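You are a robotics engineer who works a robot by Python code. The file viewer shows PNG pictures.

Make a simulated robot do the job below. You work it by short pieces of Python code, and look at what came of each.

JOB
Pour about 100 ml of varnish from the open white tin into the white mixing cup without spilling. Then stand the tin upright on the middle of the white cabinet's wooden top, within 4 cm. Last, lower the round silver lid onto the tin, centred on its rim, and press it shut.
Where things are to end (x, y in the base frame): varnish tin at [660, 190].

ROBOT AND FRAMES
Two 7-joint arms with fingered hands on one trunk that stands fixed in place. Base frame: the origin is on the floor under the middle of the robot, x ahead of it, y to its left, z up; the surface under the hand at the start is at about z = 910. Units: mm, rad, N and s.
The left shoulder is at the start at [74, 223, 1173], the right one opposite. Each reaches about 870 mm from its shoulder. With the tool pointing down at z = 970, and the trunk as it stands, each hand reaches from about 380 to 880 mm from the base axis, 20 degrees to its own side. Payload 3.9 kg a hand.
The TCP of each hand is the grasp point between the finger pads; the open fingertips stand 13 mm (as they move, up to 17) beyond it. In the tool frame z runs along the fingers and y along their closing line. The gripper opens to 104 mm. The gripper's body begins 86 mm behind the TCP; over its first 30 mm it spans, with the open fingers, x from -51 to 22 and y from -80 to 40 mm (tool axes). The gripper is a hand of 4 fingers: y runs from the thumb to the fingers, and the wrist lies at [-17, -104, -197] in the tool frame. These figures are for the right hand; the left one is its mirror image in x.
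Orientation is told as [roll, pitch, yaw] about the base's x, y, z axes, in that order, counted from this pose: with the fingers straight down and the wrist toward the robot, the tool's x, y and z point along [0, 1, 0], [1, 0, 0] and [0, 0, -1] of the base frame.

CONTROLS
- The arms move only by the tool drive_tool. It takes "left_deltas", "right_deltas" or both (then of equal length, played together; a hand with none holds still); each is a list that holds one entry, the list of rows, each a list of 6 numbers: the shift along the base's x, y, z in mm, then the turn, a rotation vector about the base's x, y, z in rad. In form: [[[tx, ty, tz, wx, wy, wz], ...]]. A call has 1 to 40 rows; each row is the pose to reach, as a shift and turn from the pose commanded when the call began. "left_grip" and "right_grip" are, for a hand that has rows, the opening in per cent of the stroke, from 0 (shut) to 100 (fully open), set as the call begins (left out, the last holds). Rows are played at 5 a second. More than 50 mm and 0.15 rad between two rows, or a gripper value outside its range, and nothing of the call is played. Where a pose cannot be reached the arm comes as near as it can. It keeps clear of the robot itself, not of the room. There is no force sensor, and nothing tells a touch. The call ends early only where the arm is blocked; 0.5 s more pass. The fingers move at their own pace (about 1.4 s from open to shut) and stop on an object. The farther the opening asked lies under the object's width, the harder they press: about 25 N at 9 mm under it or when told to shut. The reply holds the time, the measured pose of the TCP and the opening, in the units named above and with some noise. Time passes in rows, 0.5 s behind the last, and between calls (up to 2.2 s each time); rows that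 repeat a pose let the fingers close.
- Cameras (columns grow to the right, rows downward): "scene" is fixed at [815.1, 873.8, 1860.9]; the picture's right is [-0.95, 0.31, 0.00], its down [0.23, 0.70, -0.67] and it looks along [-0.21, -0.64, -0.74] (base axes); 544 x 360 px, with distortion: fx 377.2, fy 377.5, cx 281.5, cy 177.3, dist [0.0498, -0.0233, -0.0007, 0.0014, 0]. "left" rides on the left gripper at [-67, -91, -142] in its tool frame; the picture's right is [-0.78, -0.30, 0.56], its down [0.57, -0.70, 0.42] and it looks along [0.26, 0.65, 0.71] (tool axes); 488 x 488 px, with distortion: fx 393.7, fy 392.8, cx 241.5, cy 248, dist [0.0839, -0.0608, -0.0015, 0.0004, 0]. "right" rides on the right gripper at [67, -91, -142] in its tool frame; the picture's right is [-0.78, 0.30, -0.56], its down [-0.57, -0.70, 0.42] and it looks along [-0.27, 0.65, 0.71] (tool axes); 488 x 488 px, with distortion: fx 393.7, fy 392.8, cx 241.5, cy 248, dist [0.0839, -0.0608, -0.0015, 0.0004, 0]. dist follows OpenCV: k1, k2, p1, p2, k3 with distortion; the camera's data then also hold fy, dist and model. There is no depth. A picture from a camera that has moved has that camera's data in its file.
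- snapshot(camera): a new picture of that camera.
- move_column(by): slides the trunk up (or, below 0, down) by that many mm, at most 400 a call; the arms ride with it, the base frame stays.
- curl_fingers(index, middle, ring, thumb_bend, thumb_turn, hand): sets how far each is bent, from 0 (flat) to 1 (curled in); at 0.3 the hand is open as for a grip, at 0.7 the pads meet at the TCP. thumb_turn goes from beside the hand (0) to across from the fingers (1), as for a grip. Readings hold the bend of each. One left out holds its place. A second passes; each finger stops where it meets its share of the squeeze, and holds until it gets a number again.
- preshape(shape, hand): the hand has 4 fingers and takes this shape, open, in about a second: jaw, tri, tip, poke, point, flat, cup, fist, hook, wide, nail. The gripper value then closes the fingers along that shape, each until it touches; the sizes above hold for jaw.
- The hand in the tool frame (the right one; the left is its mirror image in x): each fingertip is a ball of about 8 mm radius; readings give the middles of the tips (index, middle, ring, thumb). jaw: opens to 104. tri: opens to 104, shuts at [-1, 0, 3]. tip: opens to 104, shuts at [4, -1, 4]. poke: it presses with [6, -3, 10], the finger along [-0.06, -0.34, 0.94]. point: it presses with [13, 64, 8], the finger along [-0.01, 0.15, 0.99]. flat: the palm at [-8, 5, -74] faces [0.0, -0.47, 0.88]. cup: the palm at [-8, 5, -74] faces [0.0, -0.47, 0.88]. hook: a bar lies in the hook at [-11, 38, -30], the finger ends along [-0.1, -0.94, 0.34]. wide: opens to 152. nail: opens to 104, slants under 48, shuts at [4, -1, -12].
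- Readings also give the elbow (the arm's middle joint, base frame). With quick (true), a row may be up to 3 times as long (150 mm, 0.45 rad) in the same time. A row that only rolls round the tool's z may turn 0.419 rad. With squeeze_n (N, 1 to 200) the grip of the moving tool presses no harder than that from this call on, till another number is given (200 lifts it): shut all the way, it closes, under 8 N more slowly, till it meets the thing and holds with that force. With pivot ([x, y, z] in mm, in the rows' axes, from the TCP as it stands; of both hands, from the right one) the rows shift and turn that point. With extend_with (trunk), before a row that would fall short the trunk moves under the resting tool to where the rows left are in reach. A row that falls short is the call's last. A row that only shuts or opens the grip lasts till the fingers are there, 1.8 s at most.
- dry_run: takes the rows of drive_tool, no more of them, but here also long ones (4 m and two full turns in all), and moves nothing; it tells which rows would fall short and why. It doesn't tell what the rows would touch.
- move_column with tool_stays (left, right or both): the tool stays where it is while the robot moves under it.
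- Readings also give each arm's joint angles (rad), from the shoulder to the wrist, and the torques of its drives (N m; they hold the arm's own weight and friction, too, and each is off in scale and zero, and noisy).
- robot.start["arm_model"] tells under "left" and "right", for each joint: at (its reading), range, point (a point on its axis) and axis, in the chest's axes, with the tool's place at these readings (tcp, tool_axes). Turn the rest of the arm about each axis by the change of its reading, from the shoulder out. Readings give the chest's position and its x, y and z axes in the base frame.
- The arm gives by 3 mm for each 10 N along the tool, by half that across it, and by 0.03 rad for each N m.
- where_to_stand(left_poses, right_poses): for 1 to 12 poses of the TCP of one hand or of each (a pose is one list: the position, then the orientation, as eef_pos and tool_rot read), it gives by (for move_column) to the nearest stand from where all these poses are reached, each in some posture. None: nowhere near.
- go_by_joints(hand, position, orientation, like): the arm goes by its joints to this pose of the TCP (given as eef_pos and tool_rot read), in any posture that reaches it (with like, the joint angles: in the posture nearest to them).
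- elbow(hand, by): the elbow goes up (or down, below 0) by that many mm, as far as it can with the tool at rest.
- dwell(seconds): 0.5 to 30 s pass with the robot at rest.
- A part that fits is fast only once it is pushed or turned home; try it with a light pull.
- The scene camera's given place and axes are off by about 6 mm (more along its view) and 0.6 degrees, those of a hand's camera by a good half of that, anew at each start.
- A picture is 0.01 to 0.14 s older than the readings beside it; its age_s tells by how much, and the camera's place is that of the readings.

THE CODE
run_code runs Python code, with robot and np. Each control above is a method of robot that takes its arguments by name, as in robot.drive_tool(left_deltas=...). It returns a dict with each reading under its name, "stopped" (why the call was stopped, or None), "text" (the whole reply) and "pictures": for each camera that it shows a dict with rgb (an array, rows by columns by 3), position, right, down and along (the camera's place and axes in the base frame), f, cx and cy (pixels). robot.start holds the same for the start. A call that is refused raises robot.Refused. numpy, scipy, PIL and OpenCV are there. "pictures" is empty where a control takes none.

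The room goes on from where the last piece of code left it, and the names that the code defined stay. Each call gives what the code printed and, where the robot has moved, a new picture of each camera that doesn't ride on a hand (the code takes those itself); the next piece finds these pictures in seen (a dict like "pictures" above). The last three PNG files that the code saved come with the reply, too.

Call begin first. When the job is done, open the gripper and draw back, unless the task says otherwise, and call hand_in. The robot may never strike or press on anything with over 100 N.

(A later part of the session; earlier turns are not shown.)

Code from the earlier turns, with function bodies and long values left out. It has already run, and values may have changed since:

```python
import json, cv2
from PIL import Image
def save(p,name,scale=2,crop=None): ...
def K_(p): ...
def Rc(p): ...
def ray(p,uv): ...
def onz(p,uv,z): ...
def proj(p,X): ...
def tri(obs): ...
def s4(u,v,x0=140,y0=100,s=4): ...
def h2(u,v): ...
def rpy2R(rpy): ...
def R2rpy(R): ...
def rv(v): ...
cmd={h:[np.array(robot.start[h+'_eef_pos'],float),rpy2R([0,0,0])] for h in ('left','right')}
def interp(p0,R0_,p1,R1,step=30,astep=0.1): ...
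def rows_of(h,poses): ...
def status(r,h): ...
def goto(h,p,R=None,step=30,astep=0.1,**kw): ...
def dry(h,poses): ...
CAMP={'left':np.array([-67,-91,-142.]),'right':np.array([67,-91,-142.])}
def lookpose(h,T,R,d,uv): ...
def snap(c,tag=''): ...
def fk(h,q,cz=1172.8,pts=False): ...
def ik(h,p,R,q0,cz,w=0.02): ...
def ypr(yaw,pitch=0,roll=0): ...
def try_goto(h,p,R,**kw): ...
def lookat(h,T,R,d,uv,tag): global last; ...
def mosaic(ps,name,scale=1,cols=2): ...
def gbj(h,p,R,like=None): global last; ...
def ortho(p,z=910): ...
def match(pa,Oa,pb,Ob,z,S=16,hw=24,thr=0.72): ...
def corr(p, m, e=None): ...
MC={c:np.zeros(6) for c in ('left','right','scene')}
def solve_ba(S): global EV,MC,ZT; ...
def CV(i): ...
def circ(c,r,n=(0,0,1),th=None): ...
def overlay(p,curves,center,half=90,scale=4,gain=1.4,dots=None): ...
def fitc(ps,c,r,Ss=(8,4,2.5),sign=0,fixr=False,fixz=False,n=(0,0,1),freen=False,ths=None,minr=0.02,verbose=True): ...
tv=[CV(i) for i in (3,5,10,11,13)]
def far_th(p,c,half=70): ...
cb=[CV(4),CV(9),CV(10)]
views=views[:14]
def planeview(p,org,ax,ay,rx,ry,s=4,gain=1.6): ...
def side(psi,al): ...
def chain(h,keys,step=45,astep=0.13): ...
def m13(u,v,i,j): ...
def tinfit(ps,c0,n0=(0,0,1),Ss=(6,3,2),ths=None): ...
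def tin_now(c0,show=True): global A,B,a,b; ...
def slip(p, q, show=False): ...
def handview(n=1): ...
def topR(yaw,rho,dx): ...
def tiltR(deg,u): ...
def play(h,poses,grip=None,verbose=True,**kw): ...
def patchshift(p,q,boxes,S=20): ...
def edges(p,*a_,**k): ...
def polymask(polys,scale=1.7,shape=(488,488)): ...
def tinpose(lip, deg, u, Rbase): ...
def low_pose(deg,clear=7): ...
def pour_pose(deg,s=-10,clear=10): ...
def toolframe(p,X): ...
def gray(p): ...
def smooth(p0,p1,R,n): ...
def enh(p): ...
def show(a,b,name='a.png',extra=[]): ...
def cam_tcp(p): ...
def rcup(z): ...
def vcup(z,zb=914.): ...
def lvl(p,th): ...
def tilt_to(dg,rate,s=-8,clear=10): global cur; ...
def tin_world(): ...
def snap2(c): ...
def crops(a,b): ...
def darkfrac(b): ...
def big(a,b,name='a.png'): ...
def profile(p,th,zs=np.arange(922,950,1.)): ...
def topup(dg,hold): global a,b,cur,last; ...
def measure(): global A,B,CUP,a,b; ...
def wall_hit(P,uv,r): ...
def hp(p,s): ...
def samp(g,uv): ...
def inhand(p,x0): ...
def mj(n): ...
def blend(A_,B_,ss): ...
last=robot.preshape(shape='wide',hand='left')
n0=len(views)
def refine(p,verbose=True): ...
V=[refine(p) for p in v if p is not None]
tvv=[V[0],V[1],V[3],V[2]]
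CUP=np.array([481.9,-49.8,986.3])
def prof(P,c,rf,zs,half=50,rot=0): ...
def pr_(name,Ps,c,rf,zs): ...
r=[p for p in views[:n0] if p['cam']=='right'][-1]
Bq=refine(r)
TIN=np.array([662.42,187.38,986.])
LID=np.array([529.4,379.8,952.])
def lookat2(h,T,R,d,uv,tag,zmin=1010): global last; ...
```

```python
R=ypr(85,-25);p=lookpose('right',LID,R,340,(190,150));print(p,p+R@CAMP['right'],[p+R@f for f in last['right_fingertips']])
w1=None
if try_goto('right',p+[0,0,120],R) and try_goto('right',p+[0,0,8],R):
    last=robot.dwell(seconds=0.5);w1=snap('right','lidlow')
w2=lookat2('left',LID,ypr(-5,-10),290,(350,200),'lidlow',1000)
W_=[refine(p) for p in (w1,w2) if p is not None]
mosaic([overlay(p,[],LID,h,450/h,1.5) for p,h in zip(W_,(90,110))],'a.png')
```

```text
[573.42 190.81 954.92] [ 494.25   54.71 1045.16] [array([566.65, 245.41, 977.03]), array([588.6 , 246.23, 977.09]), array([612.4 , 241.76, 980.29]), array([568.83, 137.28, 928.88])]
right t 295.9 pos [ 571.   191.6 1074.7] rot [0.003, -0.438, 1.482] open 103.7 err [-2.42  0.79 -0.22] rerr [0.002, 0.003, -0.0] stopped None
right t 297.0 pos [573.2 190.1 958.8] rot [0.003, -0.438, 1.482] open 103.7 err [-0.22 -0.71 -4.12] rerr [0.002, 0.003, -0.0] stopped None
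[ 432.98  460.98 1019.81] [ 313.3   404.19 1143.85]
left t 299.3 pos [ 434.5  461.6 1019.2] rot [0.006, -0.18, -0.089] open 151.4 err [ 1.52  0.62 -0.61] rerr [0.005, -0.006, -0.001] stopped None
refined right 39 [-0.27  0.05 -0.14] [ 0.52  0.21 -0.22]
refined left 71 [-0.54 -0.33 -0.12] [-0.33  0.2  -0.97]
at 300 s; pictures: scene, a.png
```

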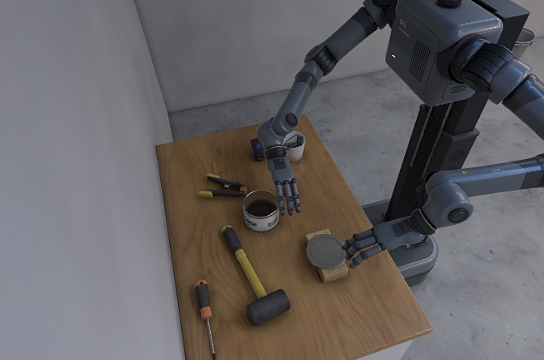

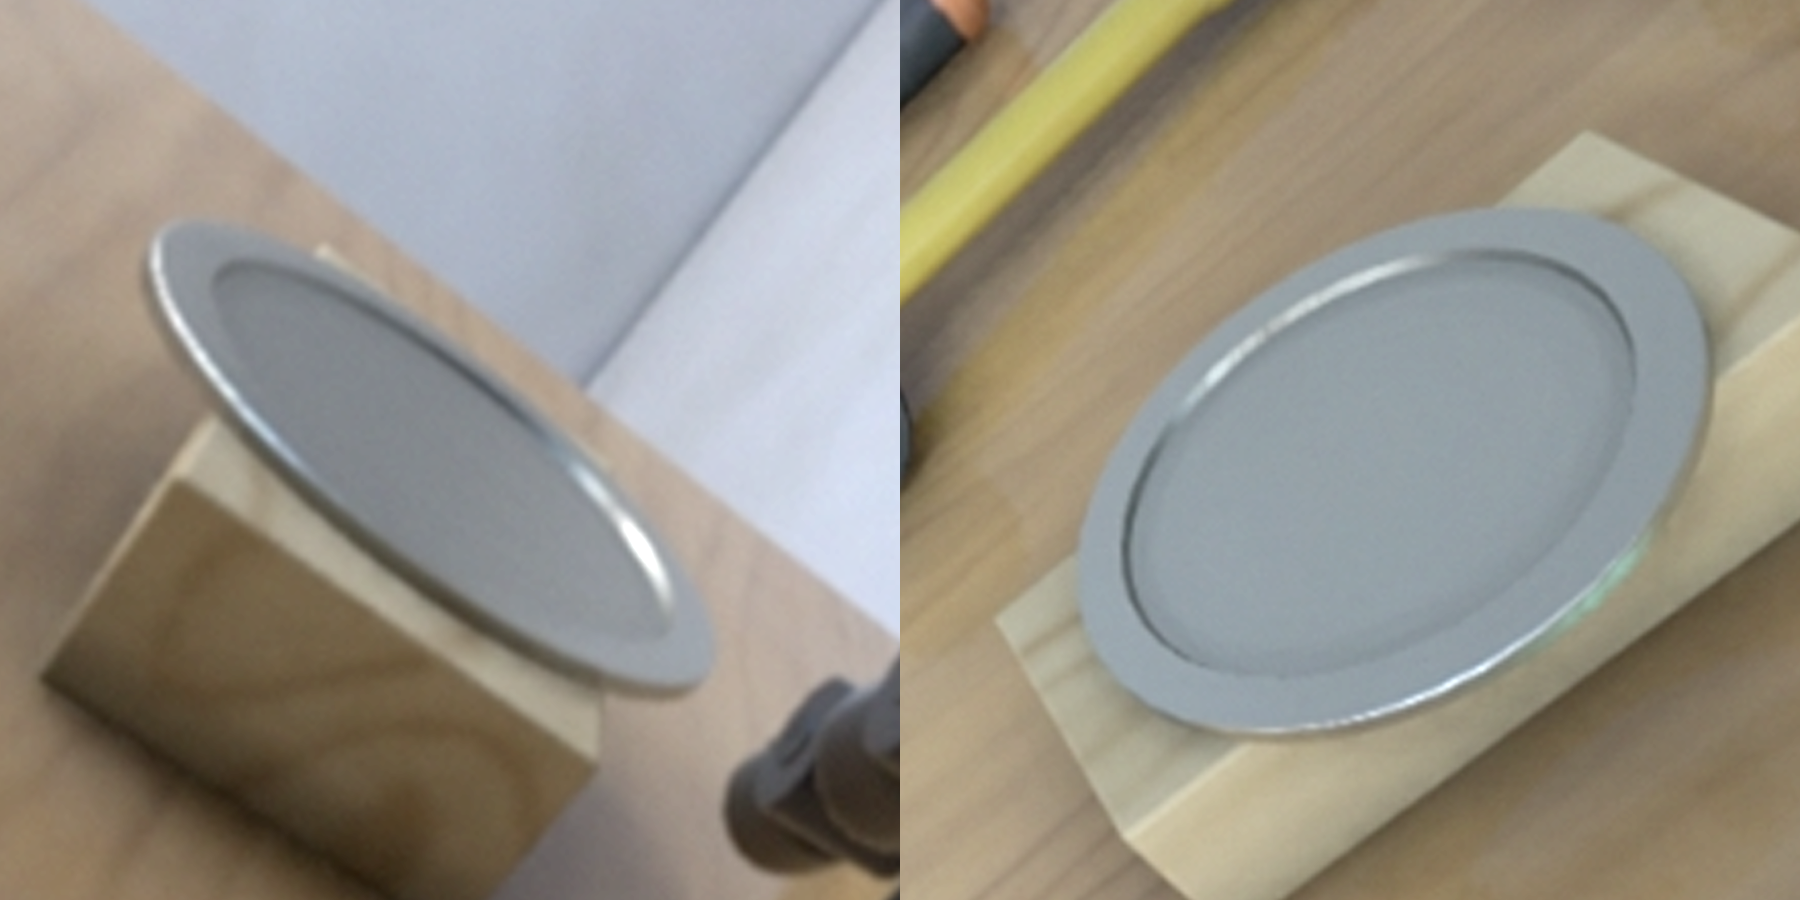

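```python
goto('right',cmd['right'][0]+[-8,0,140],step=20)
R=ypr(60,-10);p=lookpose('right',[662,187,990],R,400,(140,220));print(p)
try_goto('right',p,R);last=robot.dwell(seconds=0.5)
b=snap('right');Bq=refine(b)
fitc([Bq],TIN-[0,0,.18],49.5,Ss=(3,2),sign=1,fixz=True,fixr=True)
allv=W_+[CV(7),CV(8),CV(11)]
far=fitc(allv,[529.4,379.8,953],56,Ss=(3,2),sign='wood',ths=[far_th(p,LID,80) for p in allv])
near=fitc(allv,[529.4,379.8,951],56,Ss=(3,2),sign='wood',ths=[far_th(p,LID,80)+np.pi for p in allv])
rec=fitc(allv,[529.4,379.8,953],45.5,Ss=(3,2),sign=1,ths=[far_th(p,LID,90) for p in allv])
mosaic([overlay(p,[circ([529.4,379.8,954],55),circ([529.4,379.8,950.5],55.5),circ([529.4,379.8,945.6],48.5)],LID,h,450/h,1.5) for p,h in zip(W_,(90,110))],'a.png')
```

```text
right t 301.8 pos [ 565.4  190.9 1102.2] rot [0.002, -0.438, 1.478] open 103.7 err [-0.02  0.09 -0.72] rerr [0.002, 0.002, -0.005] stopped None
[ 623.04    3.84 1138.78]
right t 303.3 pos [ 625.1    3.4 1137. ] rot [0.004, -0.171, 1.044] open 103.7 err [ 2.06 -0.44 -1.78] rerr [-0.001, 0.005, -0.003] stopped None
refined right 145 [0.1  0.51 0.47] [ 0.93  0.34 -1.2 ]
circle [662.12 187.42 985.82  49.5 ] tilt deg [0. 0.] n 120 mad 0.25
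circle [529.78 379.96 952.29  55.68] tilt deg [0. 0.] n 300 mad 0.22
circle [528.93 379.86 951.45  55.77] tilt deg [0. 0.] n 292 mad 0.22
circle [529.18 379.98 952.59  45.84] tilt deg [0. 0.] n 235 mad 0.06
at 304 s; pictures: scene, a.png
```

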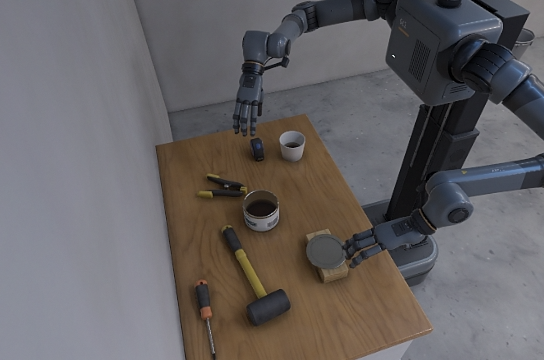

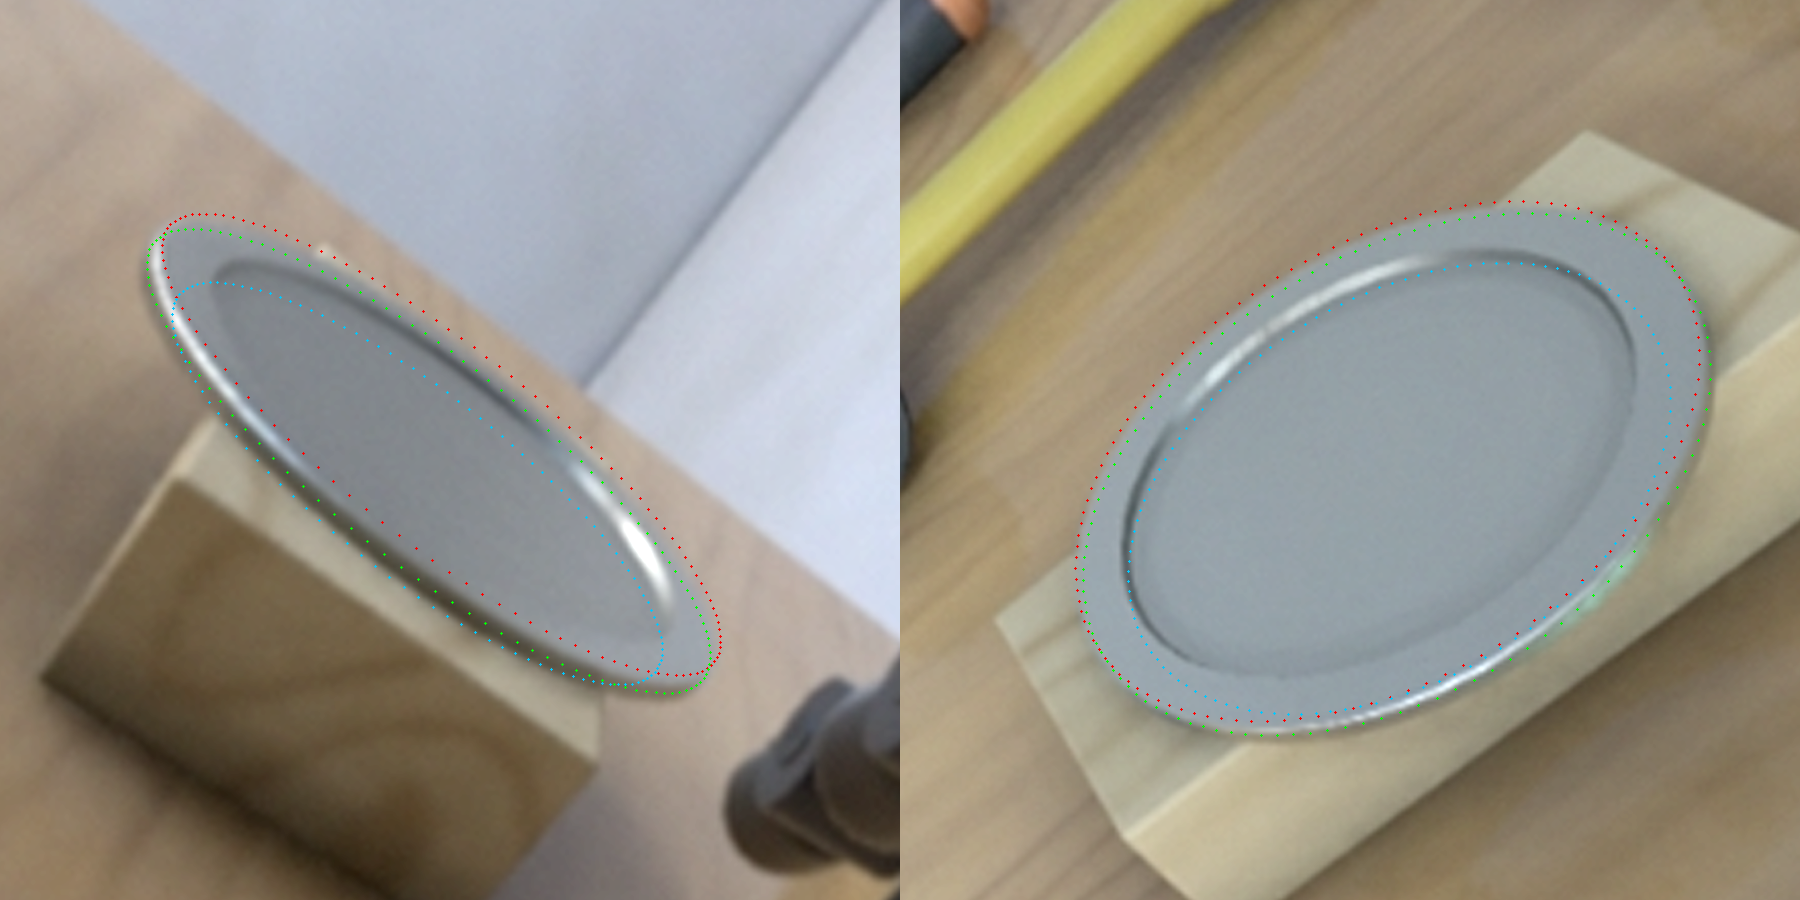

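```python
LID=np.array([529.3,379.9,951.3])
YAW=0;F=ypr(YAW);xh,yh=F[:,0],F[:,1]
Rl=topR(YAW,3,4)
goto('left',cmd['left'][0]+[20,0,50],step=25)
last=robot.preshape(shape='wide',hand='left')
r=play('left',[tuple(cmd['left'])]*3,grip=81,squeeze_n=12);print(r['left_fingertips'],r['left_bend'])
Pth=np.r_[LID[:2],945.5]-5.5*xh-64.0*yh
Pl=Pth-Rl@np.array([-0.5,-69.8,-4.2]);print(Pl,[Pl+Rl@f for f in r['left_fingertips']])
print([(Pl+Rl@f) for f in ([-12,56,4],[11,58,4],[34,52,0.5])])
try_goto('left',Pl-4*yh+[0,0,70],Rl)
goto('left',Pl-4*yh+[0,0,25],step=15);last=robot.dwell(seconds=0.5)
a=snap('left');A=CV(a);print(last['left_joint angles'])
f_=fitc([A],[LID[0],LID[1],952.6],45.84,Ss=(4,2),sign=1,fixz=True,fixr=True,ths=[far_th(A,LID,70)-0.6])
Image.fromarray(overlay(A,[circ(LID,55.7),circ([LID[0],LID[1],952.6],45.84)],LID,180,2.5)).save('a.png')
```

```text
left t 304.9 pos [ 453.3  461.2 1070.6] rot [0.006, -0.178, -0.089] open 151.4 err [0.32 0.22 0.79] rerr [0.006, -0.004, -0.001] stopped None
left t 307.4 pos [ 453.4  461.7 1070.2] rot [0.006, -0.18, -0.089] open 123.3 err [0.42 0.72 0.39] rerr [0.005, -0.006, -0.001] stopped None
[[-12.9, 67.9, -2.9], [10.7, 70.1, -2.3], [35.9, 70.4, -5.0], [-0.1, -70.1, -4.5]] [0.25, 0.24, 0.24, 0.0, 0.97]
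[535.22 374.73 944.93] [array([602.86, 362.19, 952.28]), array([605.13, 385.7 , 950.15]), array([605.33, 411.02, 951.1 ]), array([464.99, 374.82, 945.76])]
[array([591.34, 362.59, 944.72]), array([593.37, 385.53, 943.22]), array([587.24, 408.71, 944.79])]
left t 308.7 pos [ 530.9  374.1 1014.4] rot [-0.069, -0.055, 0.006] open 123.7 err [-0.32 -0.63 -0.53] rerr [0.001, -0.003, 0.004] stopped None
left t 309.7 pos [531.7 373.7 968.4] rot [-0.071, -0.053, 0.003] open 123.7 err [ 0.48 -1.03 -1.53] rerr [-0.001, -0.001, 0.001] stopped None
[-0.105, 1.143, -0.255, 2.005, 0.686, -0.813, 0.651]
circle [526.67 378.78 952.6   45.84] tilt deg [0. 0.] n 44 mad 0.13
at 310 s; pictures: scene, a.png
```

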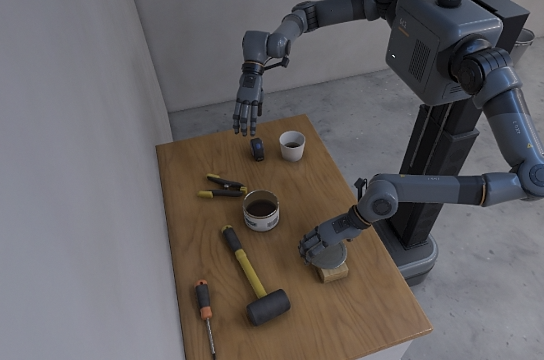

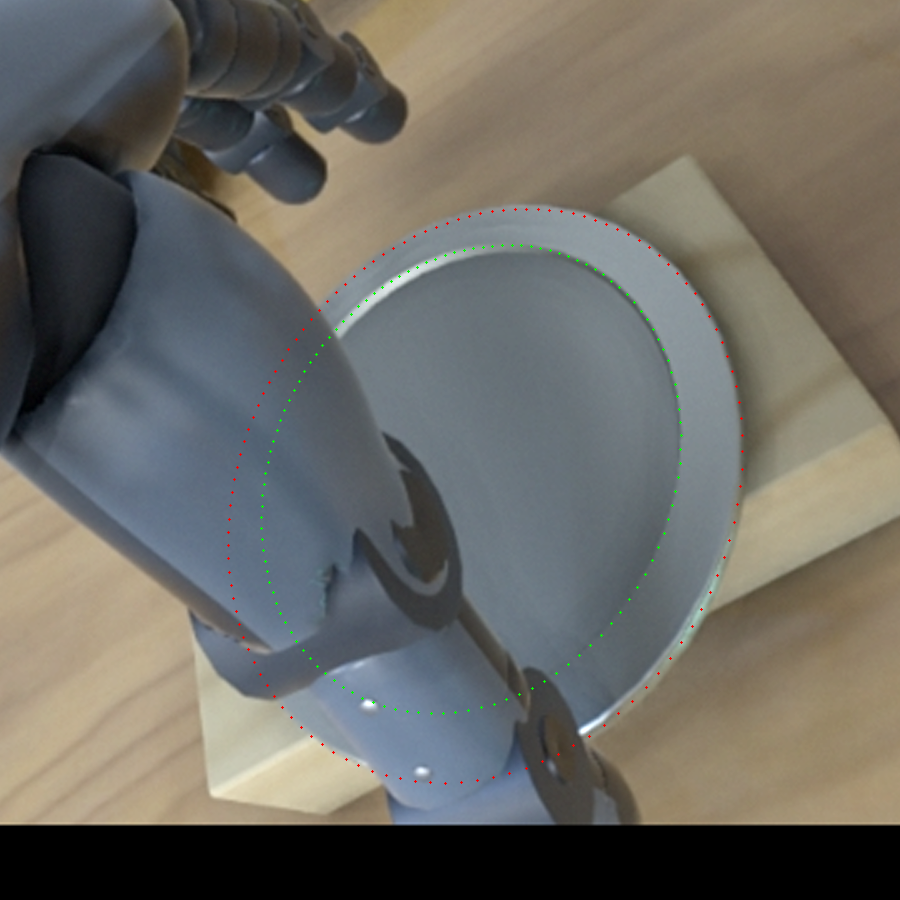

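```python
goto('left',Pl-4*yh,step=6)
goto('left',Pl-0.3*yh,step=1.5)
pre=snap('left')
last=robot.curl_fingers(index=0.5,middle=0.5,ring=0.52,hand='left')
last=robot.dwell(seconds=1.5);print(last['left_fingertips'],last['left_bend'],last['left_opening']);status(last,'left')
refL=snap('left')
play('left',smooth(cmd['left'][0],cmd['left'][0]+[0,0,8],Rl,6));last=robot.dwell(seconds=1.5)
a=snap('left');b=snap('right');print(last['left_fingertips'])
def enh2(p): return np.clip(255*(p['rgb'][160:488,110:488]/255.*1.4)**.8,0,255).astype('u1')
mosaic([enh2(p) for p in (pre,refL,a)],'a.png',1.6,3)
Image.fromarray(overlay(CV(b),[],LID,80,6,1.6)).save('b.png')
```

```text
left t 311.7 pos [532.1 374.5 944.5] rot [-0.071, -0.053, 0.003] open 123.7 err [ 0.88 -0.23 -0.43] rerr [-0.001, -0.001, 0.001] stopped None
left t 312.5 pos [533.6 373.7 944.4] rot [-0.071, -0.053, 0.003] open 123.7 err [-1.32 -1.03 -0.53] rerr [-0.001, -0.001, 0.001] stopped None
[[-11.6, 49.2, 3.1], [11.0, 49.6, 1.5], [33.2, 42.8, 0.8], [-0.8, -71.9, -4.5]] [0.39, 0.38, 0.44, 0.0, 0.96] 107.0
left t 315.3 pos [535.  375.5 944.1] rot [-0.071, -0.053, 0.003] open 107.0 err [ 0.08  0.77 -0.83] rerr [-0.001, -0.001, 0.001] stopped None
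left t 316.7 pos [534.6 375.1 953.1] rot [-0.071, -0.056, 0.003] open 107.0 err [-0.32  0.37  0.17] rerr [-0.001, -0.004, 0.001] stopped None
[[-11.6, 49.2, 3.1], [10.8, 49.3, 2.2], [33.2, 41.8, 1.5], [-1.7, -71.8, -5.5]]
at 318 s; pictures: scene, a.png, b.png
```

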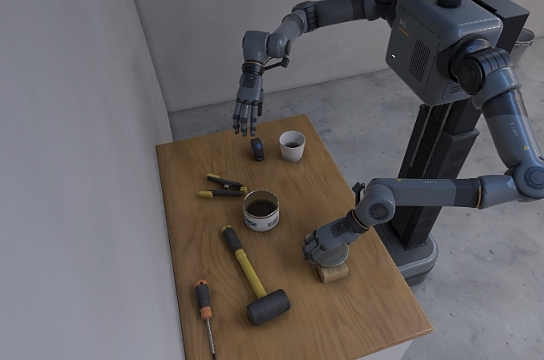

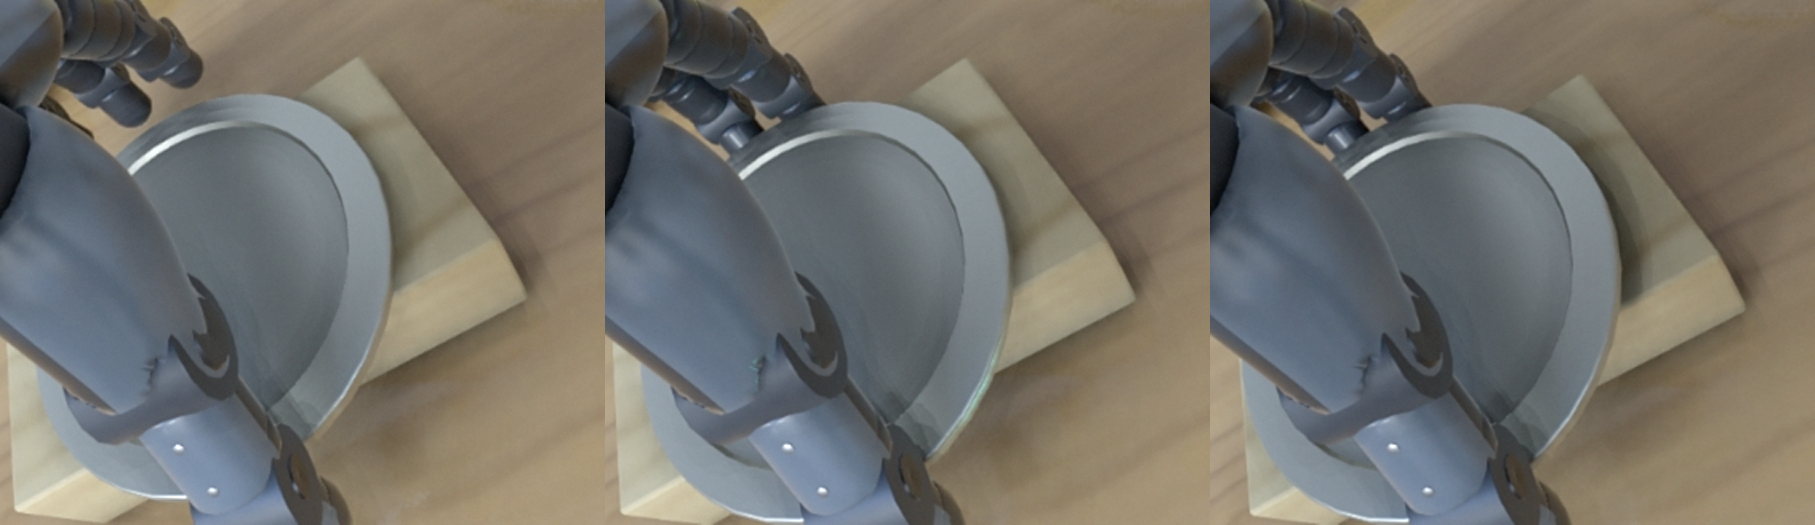

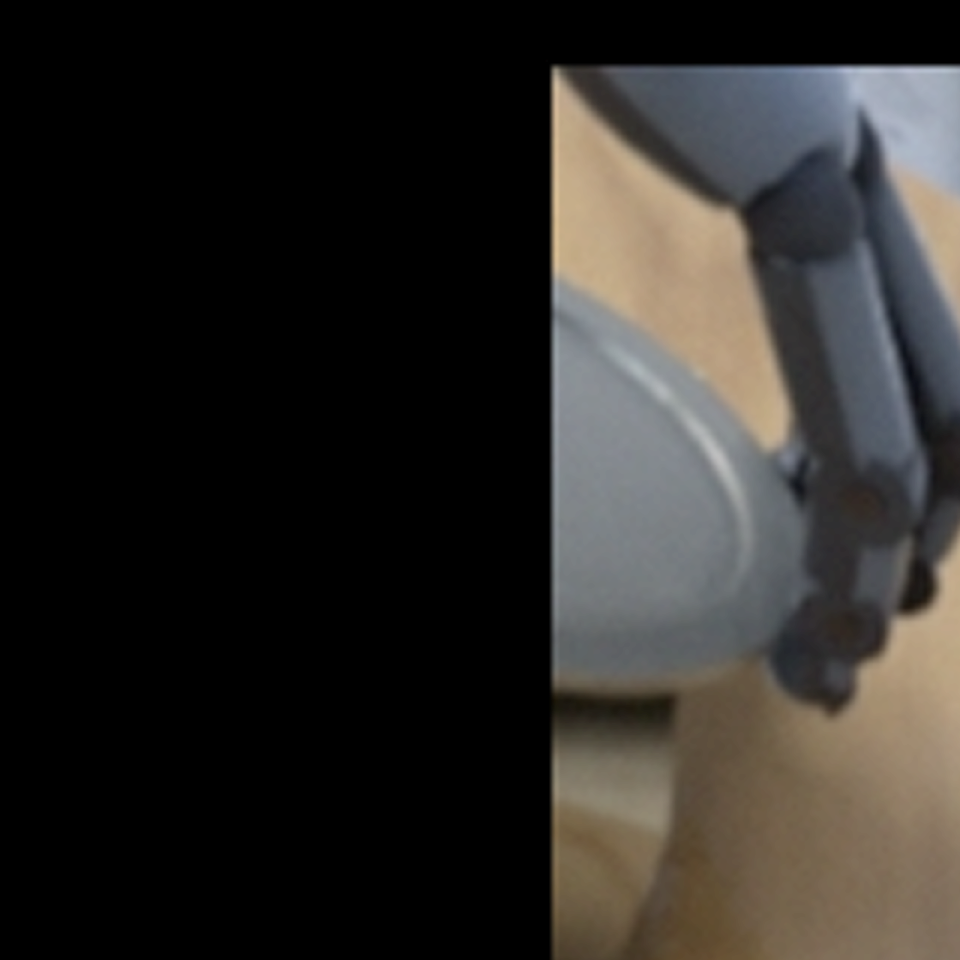

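```python
P1=cmd['left'][0]+[0,0,110]
Ptin=Pl+np.r_[TIN[:2]-LID[:2],0];P2=np.r_[Ptin[:2],P1[2]]
play('left',smooth(cmd['left'][0],P1,Rl,10)+smooth(P1,P2,Rl,16));print(last['left_joint angles'],last['left_fingertips'])
lidc=np.r_[TIN[:2],LID[2]+118]
R=ypr(55,-38);p=lookpose('right',lidc,R,400,(170,170));print(p,p+R@CAMP['right'],[p+R@f for f in last['right_fingertips']],p+R@[-17,-104,-197])
```

```text
left t 323.5 pos [ 669.1  182.7 1062.6] rot [-0.069, -0.055, 0.003] open 106.9 err [ 0.76  0.49 -0.33] rerr [0.001, -0.003, 0.001] stopped None
[0.67, 0.805, -0.672, 1.759, 0.578, -1.218, 0.873] [[-11.6, 49.2, 3.1], [11.1, 49.2, 2.2], [33.2, 41.8, 1.5], [-1.7, -71.8, -5.5]]
[ 577.6   -43.78 1061.03] [ 431.44 -135.7  1116.9 ] [array([ 595.39,    1.68, 1094.67]), array([ 614.77,   -8.65, 1095.34]), array([ 632.77,  -24.96, 1097.92]), array([ 551.01,  -81.92, 1023.56])] [ 474.95 -220.01 1152.24]
at 324 s; pictures: scene
```

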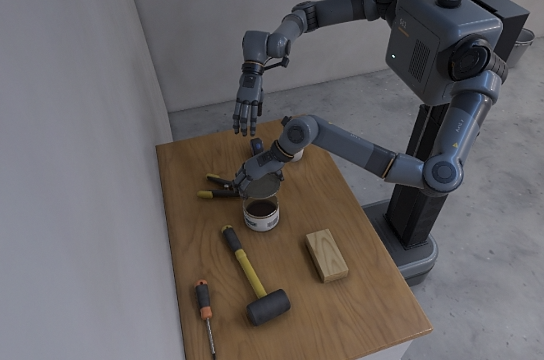

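```python
pr2=np.array([595,-10,1068.])
try_goto('right',pr2,R)
goto('left',P2+[0,0,90],step=20);last=robot.dwell(seconds=0.5)
b1=snap('right');a1=snap('left')
goto('left',P2-[0,0,40],step=20);last=robot.dwell(seconds=0.8)
b2=snap('right');a2_=snap('left')
mosaic([overlay(CV(b1),[],lidc+[0,0,90],90,5,1.5),overlay(CV(b2),[],lidc-[0,0,60],90,5,1.5)],'a.png')
mosaic([enh2(a1),enh2(a2_)],'b.png',2.3)
```

```text
right t 325.0 pos [ 595.7  -10.1 1066.9] rot [-0.001, -0.664, 0.957] open 103.7 err [ 0.7 -0.1 -1.1] rerr [0.0, -0.001, -0.004] stopped None
left t 326.4 pos [ 668.7  182.4 1153.6] rot [-0.069, -0.055, 0.003] open 106.6 err [0.36 0.19 0.67] rerr [0.001, -0.003, 0.001] stopped None
left t 328.8 pos [ 668.8  182.6 1022.1] rot [-0.071, -0.055, 0.003] open 106.6 err [ 0.46  0.39 -0.83] rerr [-0.001, -0.003, 0.001] stopped None
at 330 s; pictures: scene, a.png, b.png
```

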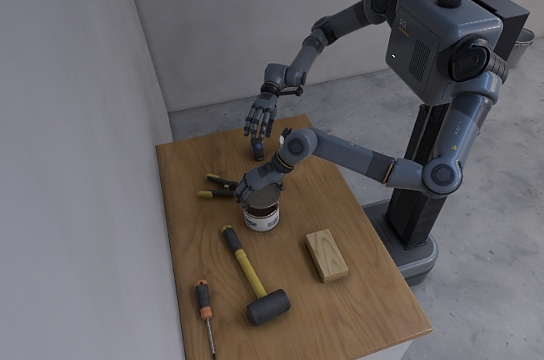

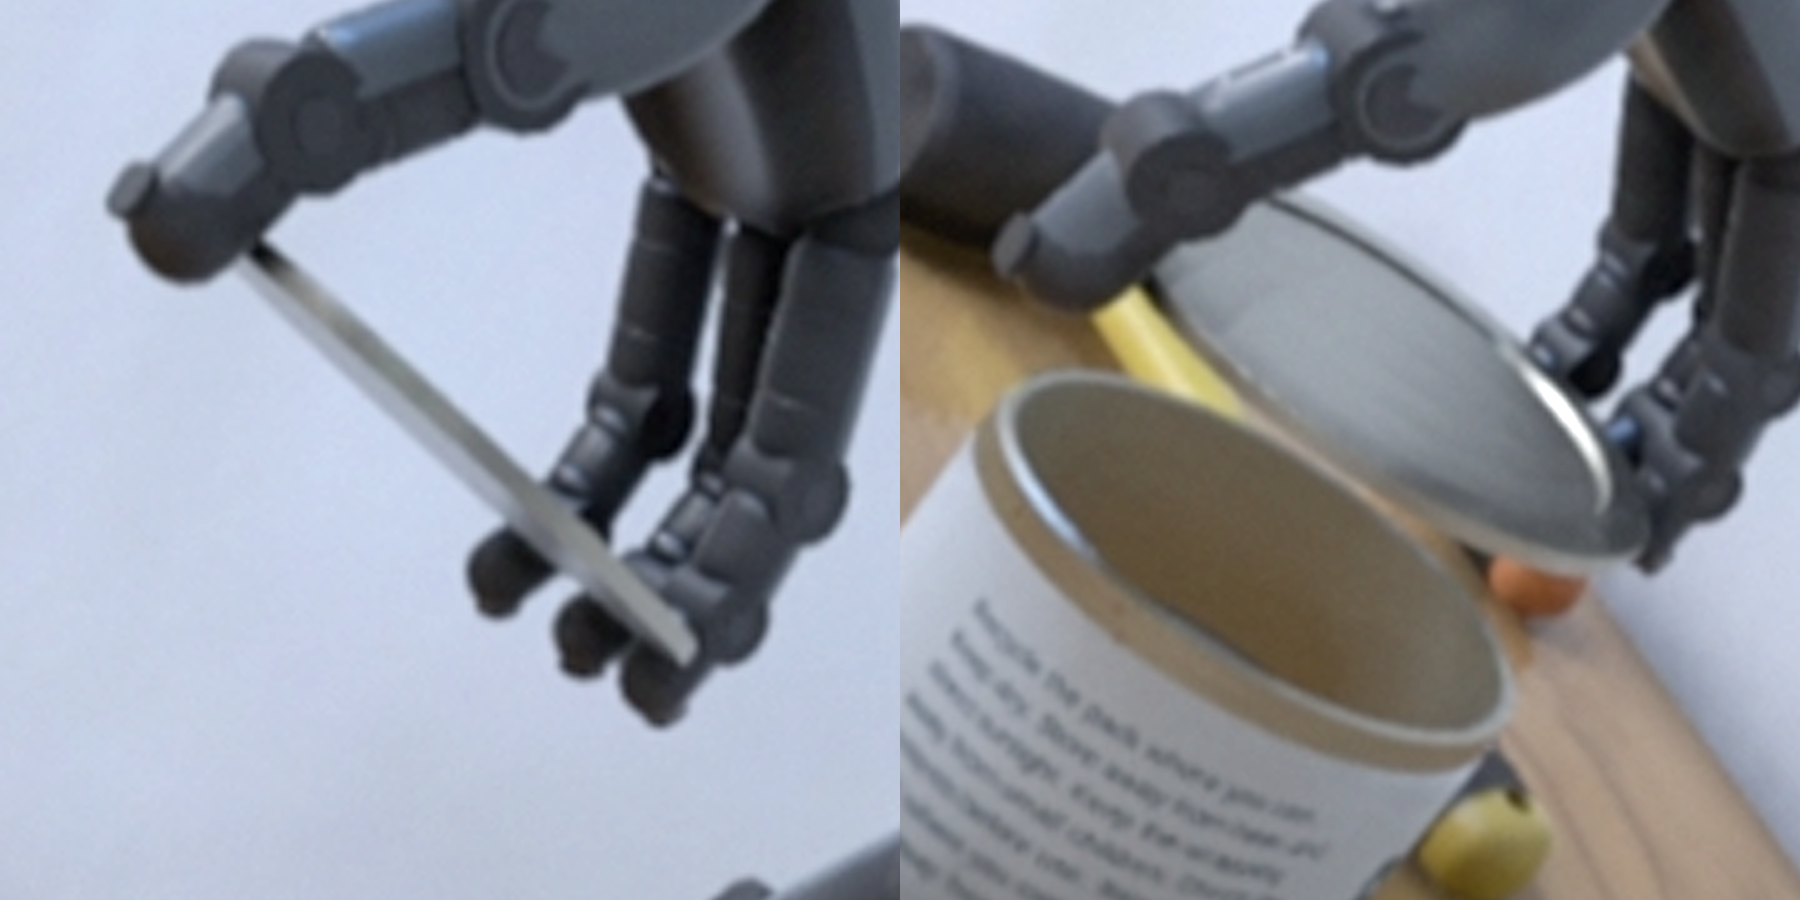

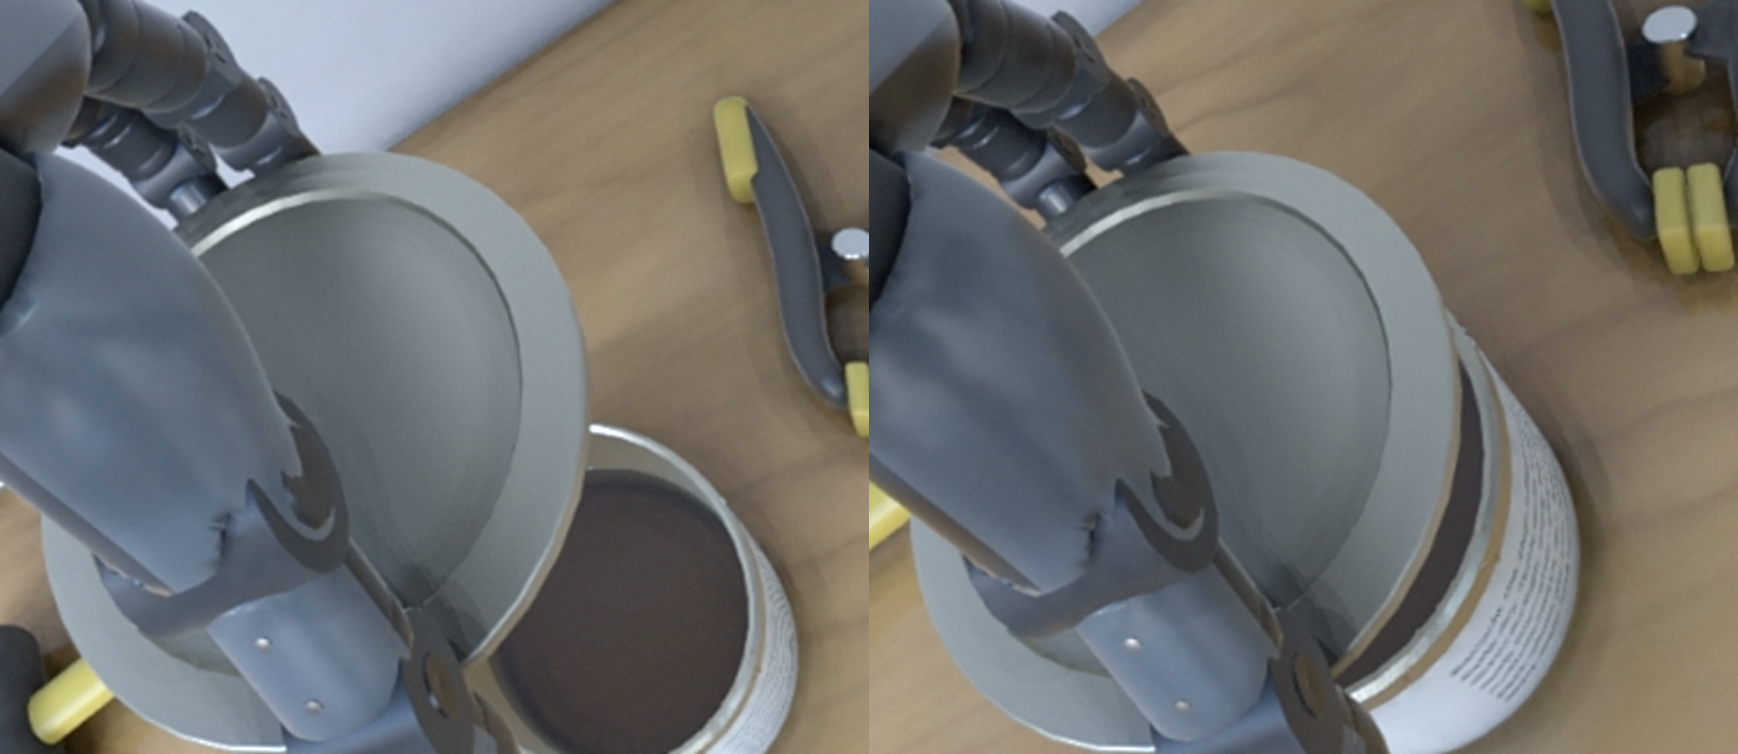

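```python
MLid=polymask([[(0,230),(220,225),(420,365),(425,395),(395,410),(320,450),(410,560),(455,670),(545,740),(600,830),(385,830),(330,755),(255,730),(245,665),(0,600)]])
def rawP(p): return corr(p,MC[p['cam']])
def lid_edges(p,c,n,S,th=None,r=55.7):
    return edges(p,c,r,n,S,'wood',th)
# lid outline as seen before the grip gives the in-hand reference; now fit with the left camera alone
A=rawP(a2_);A['mask']=MLid;B=refine(b2)
pt,Rt=cam_tcp(a2_);c0_=pt+Rt@(Rl.T@(np.r_[LID[:2],952]-Pl))-[2,2,0];print(c0_)
oA=fitc([A],c0_,55.75,Ss=(8,5,3,2),sign='wood',fixr=True,freen=True)
n_=np.r_[oA[4:6],1];n_/=np.linalg.norm(n_)
mosaic([overlay(A,[circ(oA[:3],55.75,n_),circ(oA[:3]+.7*n_,45.84,n_),circ(TIN,52.9)],oA[:3],180,2.5),overlay(B,[circ(oA[:3],55.75,n_),circ(oA[:3]+.7*n_,45.84,n_),circ(TIN,52.9)],oA[:3]-[0,0,20],90,5)],'a.png')
B1=rawP(b1);pt1,Rt1=cam_tcp(a1);c1=pt1+Rt1@(Rt.T@(oA[:3]-pt))
d_=c1-B1['position'];d_[2]=0;d_/=np.linalg.norm(d_);print(B1['position'],c1)
Image.fromarray(planeview(B1,c1,np.array([d_[1],-d_[0],0]),np.array([0,0,-1.]),(-75,75),(-25,25),12,1.5)).save('b.png')
```

```text
refined right 53 [0.38 0.07 0.07] [ 0.21 -0.11  0.04]
[ 660.9   184.68 1030.7 ]
circle [ 658.45  186.85 1031.69   55.75] tilt deg [-0.76 -3.15] n 63 mad 0.09
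[ 446.58 -102.65 1125.79] [ 660.96  188.81 1163.12]
at 330 s; pictures: a.png, b.png
```

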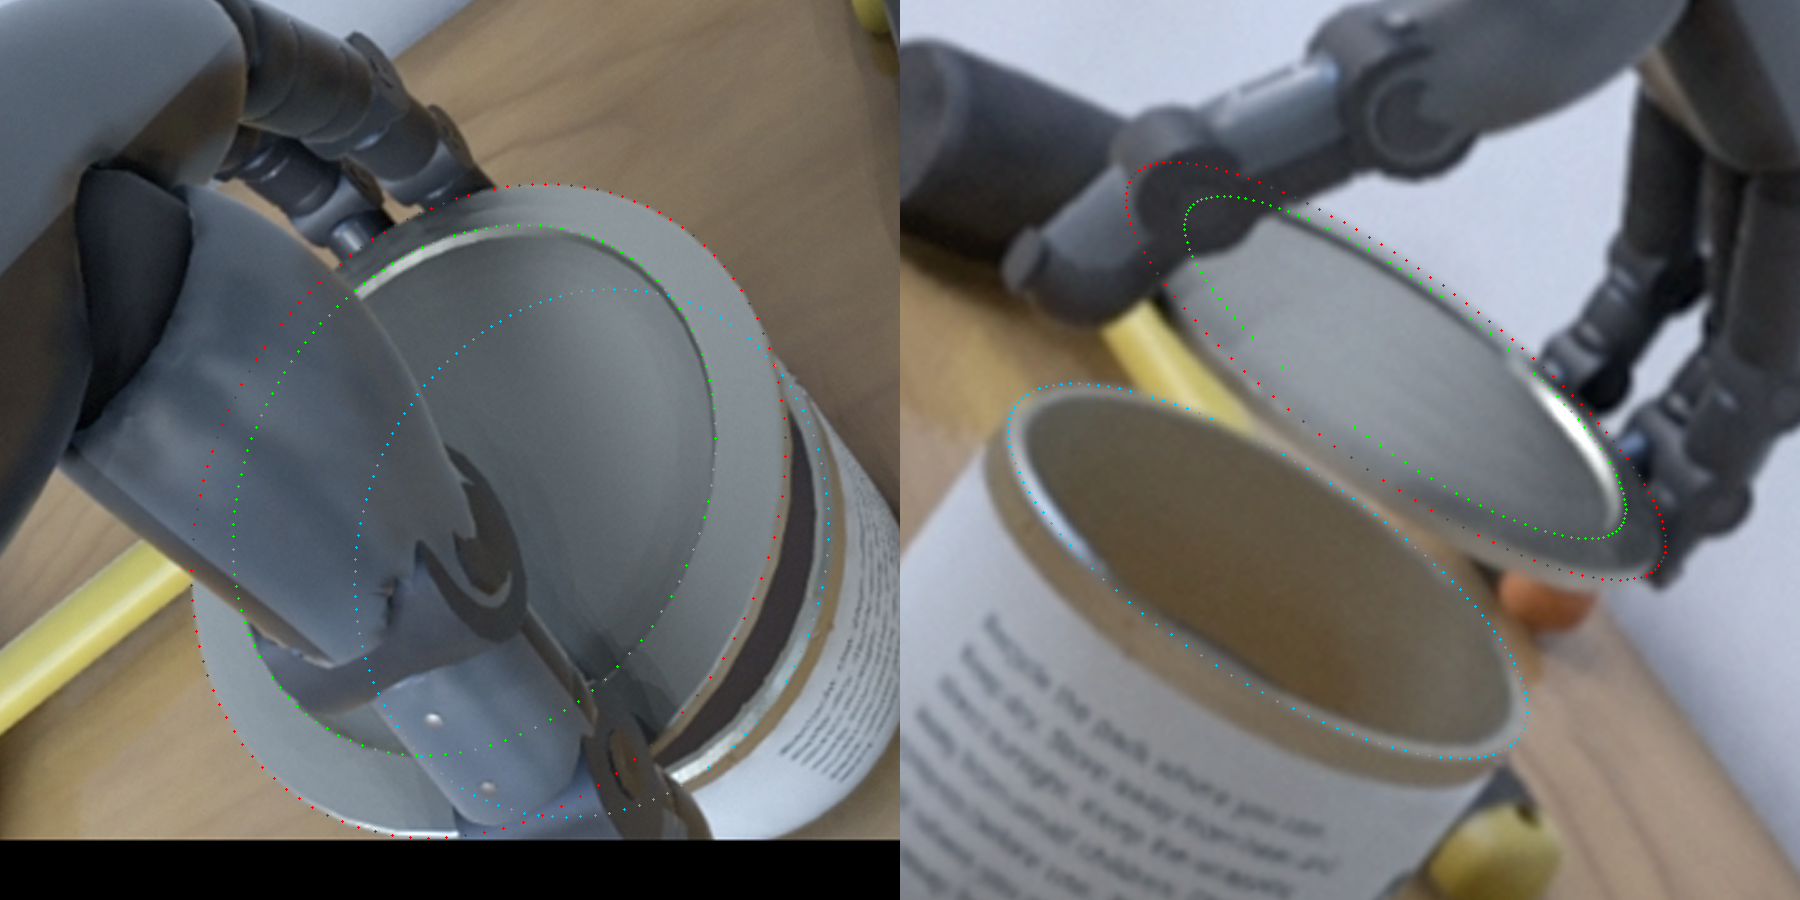

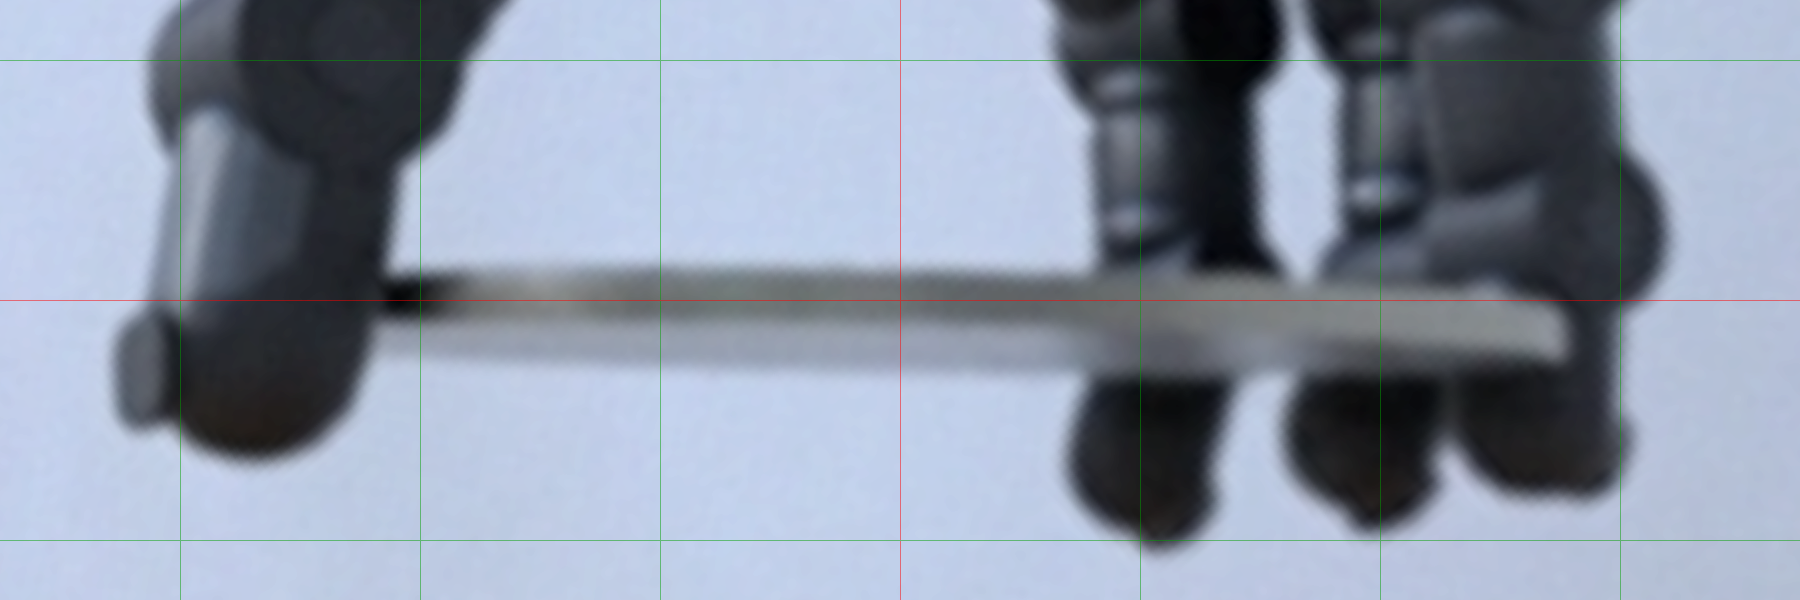

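```python
def lid_state(verbose=True,init=None):
    global a,b,A,B,last
    last=robot.dwell(seconds=0.6)
    a=snap2('left');b=snap2('right');A=refine(a,verbose);A['mask']=MLid;B=refine(b,verbose)
    pt,Rt=cam_tcp(a);c=pt+Rt@LC;n=Rt@LN
    o=fitc([A],c,55.75,Ss=(4,3,2),sign='wood',fixr=True,freen=True,n=n)
    n=np.r_[o[4:6],1];n/=np.linalg.norm(n)
    cur=[circ(o[:3],55.75,n),circ(o[:3]+.7*n,45.84,n),circ(TIN,52.9),circ(TIN-[0,0,75],52)]
    mosaic([overlay(A,cur,o[:3]-[0,0,10],180,2.5),overlay(B,cur,o[:3]-[0,0,20],90,5)],'a.png')
    print('offset',o[:3]-TIN)
    return o[:3],n
LC=Rt.T@(oA[:3]-pt);LN=Rt.T@n_;print(LC,LN)
def lid_move(c,n,target,**kw):
    ax=np.cross(n,[0,0,1]);Q=rv(ax/np.linalg.norm(ax)*np.arcsin(np.linalg.norm(ax)))
    p=np.array(target)+Q@(cmd['left'][0]-c)
    return goto('left',p,Q@cmd['left'][1],**kw)
lid_move(oA[:3],n_,TIN+[0,0,26],step=5,astep=0.02)
c,n=lid_state()
```

```text
[ 4.74 -9.93 -8.95] [-0.12  0.04 -0.99]
left t 330.7 pos [ 671.7  182.1 1002.9] rot [-0.129, -0.041, 0.004] open 106.6 err [-0.5  -0.17 -0.48] rerr [-0.004, -0.002, -0.001] stopped None
refined left 62 [-0.69 -0.07 -0.64] [ 0.42  1.75 -0.92]
refined right 56 [0.44 0.16 0.19] [-0.06  0.09 -0.28]
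circle [ 662.14  188.3  1011.02   55.75] tilt deg [-0.08  0.34] n 63 mad 0.08
offset [-0.28  0.92 25.02]
at 331 s; pictures: scene, a.png
```

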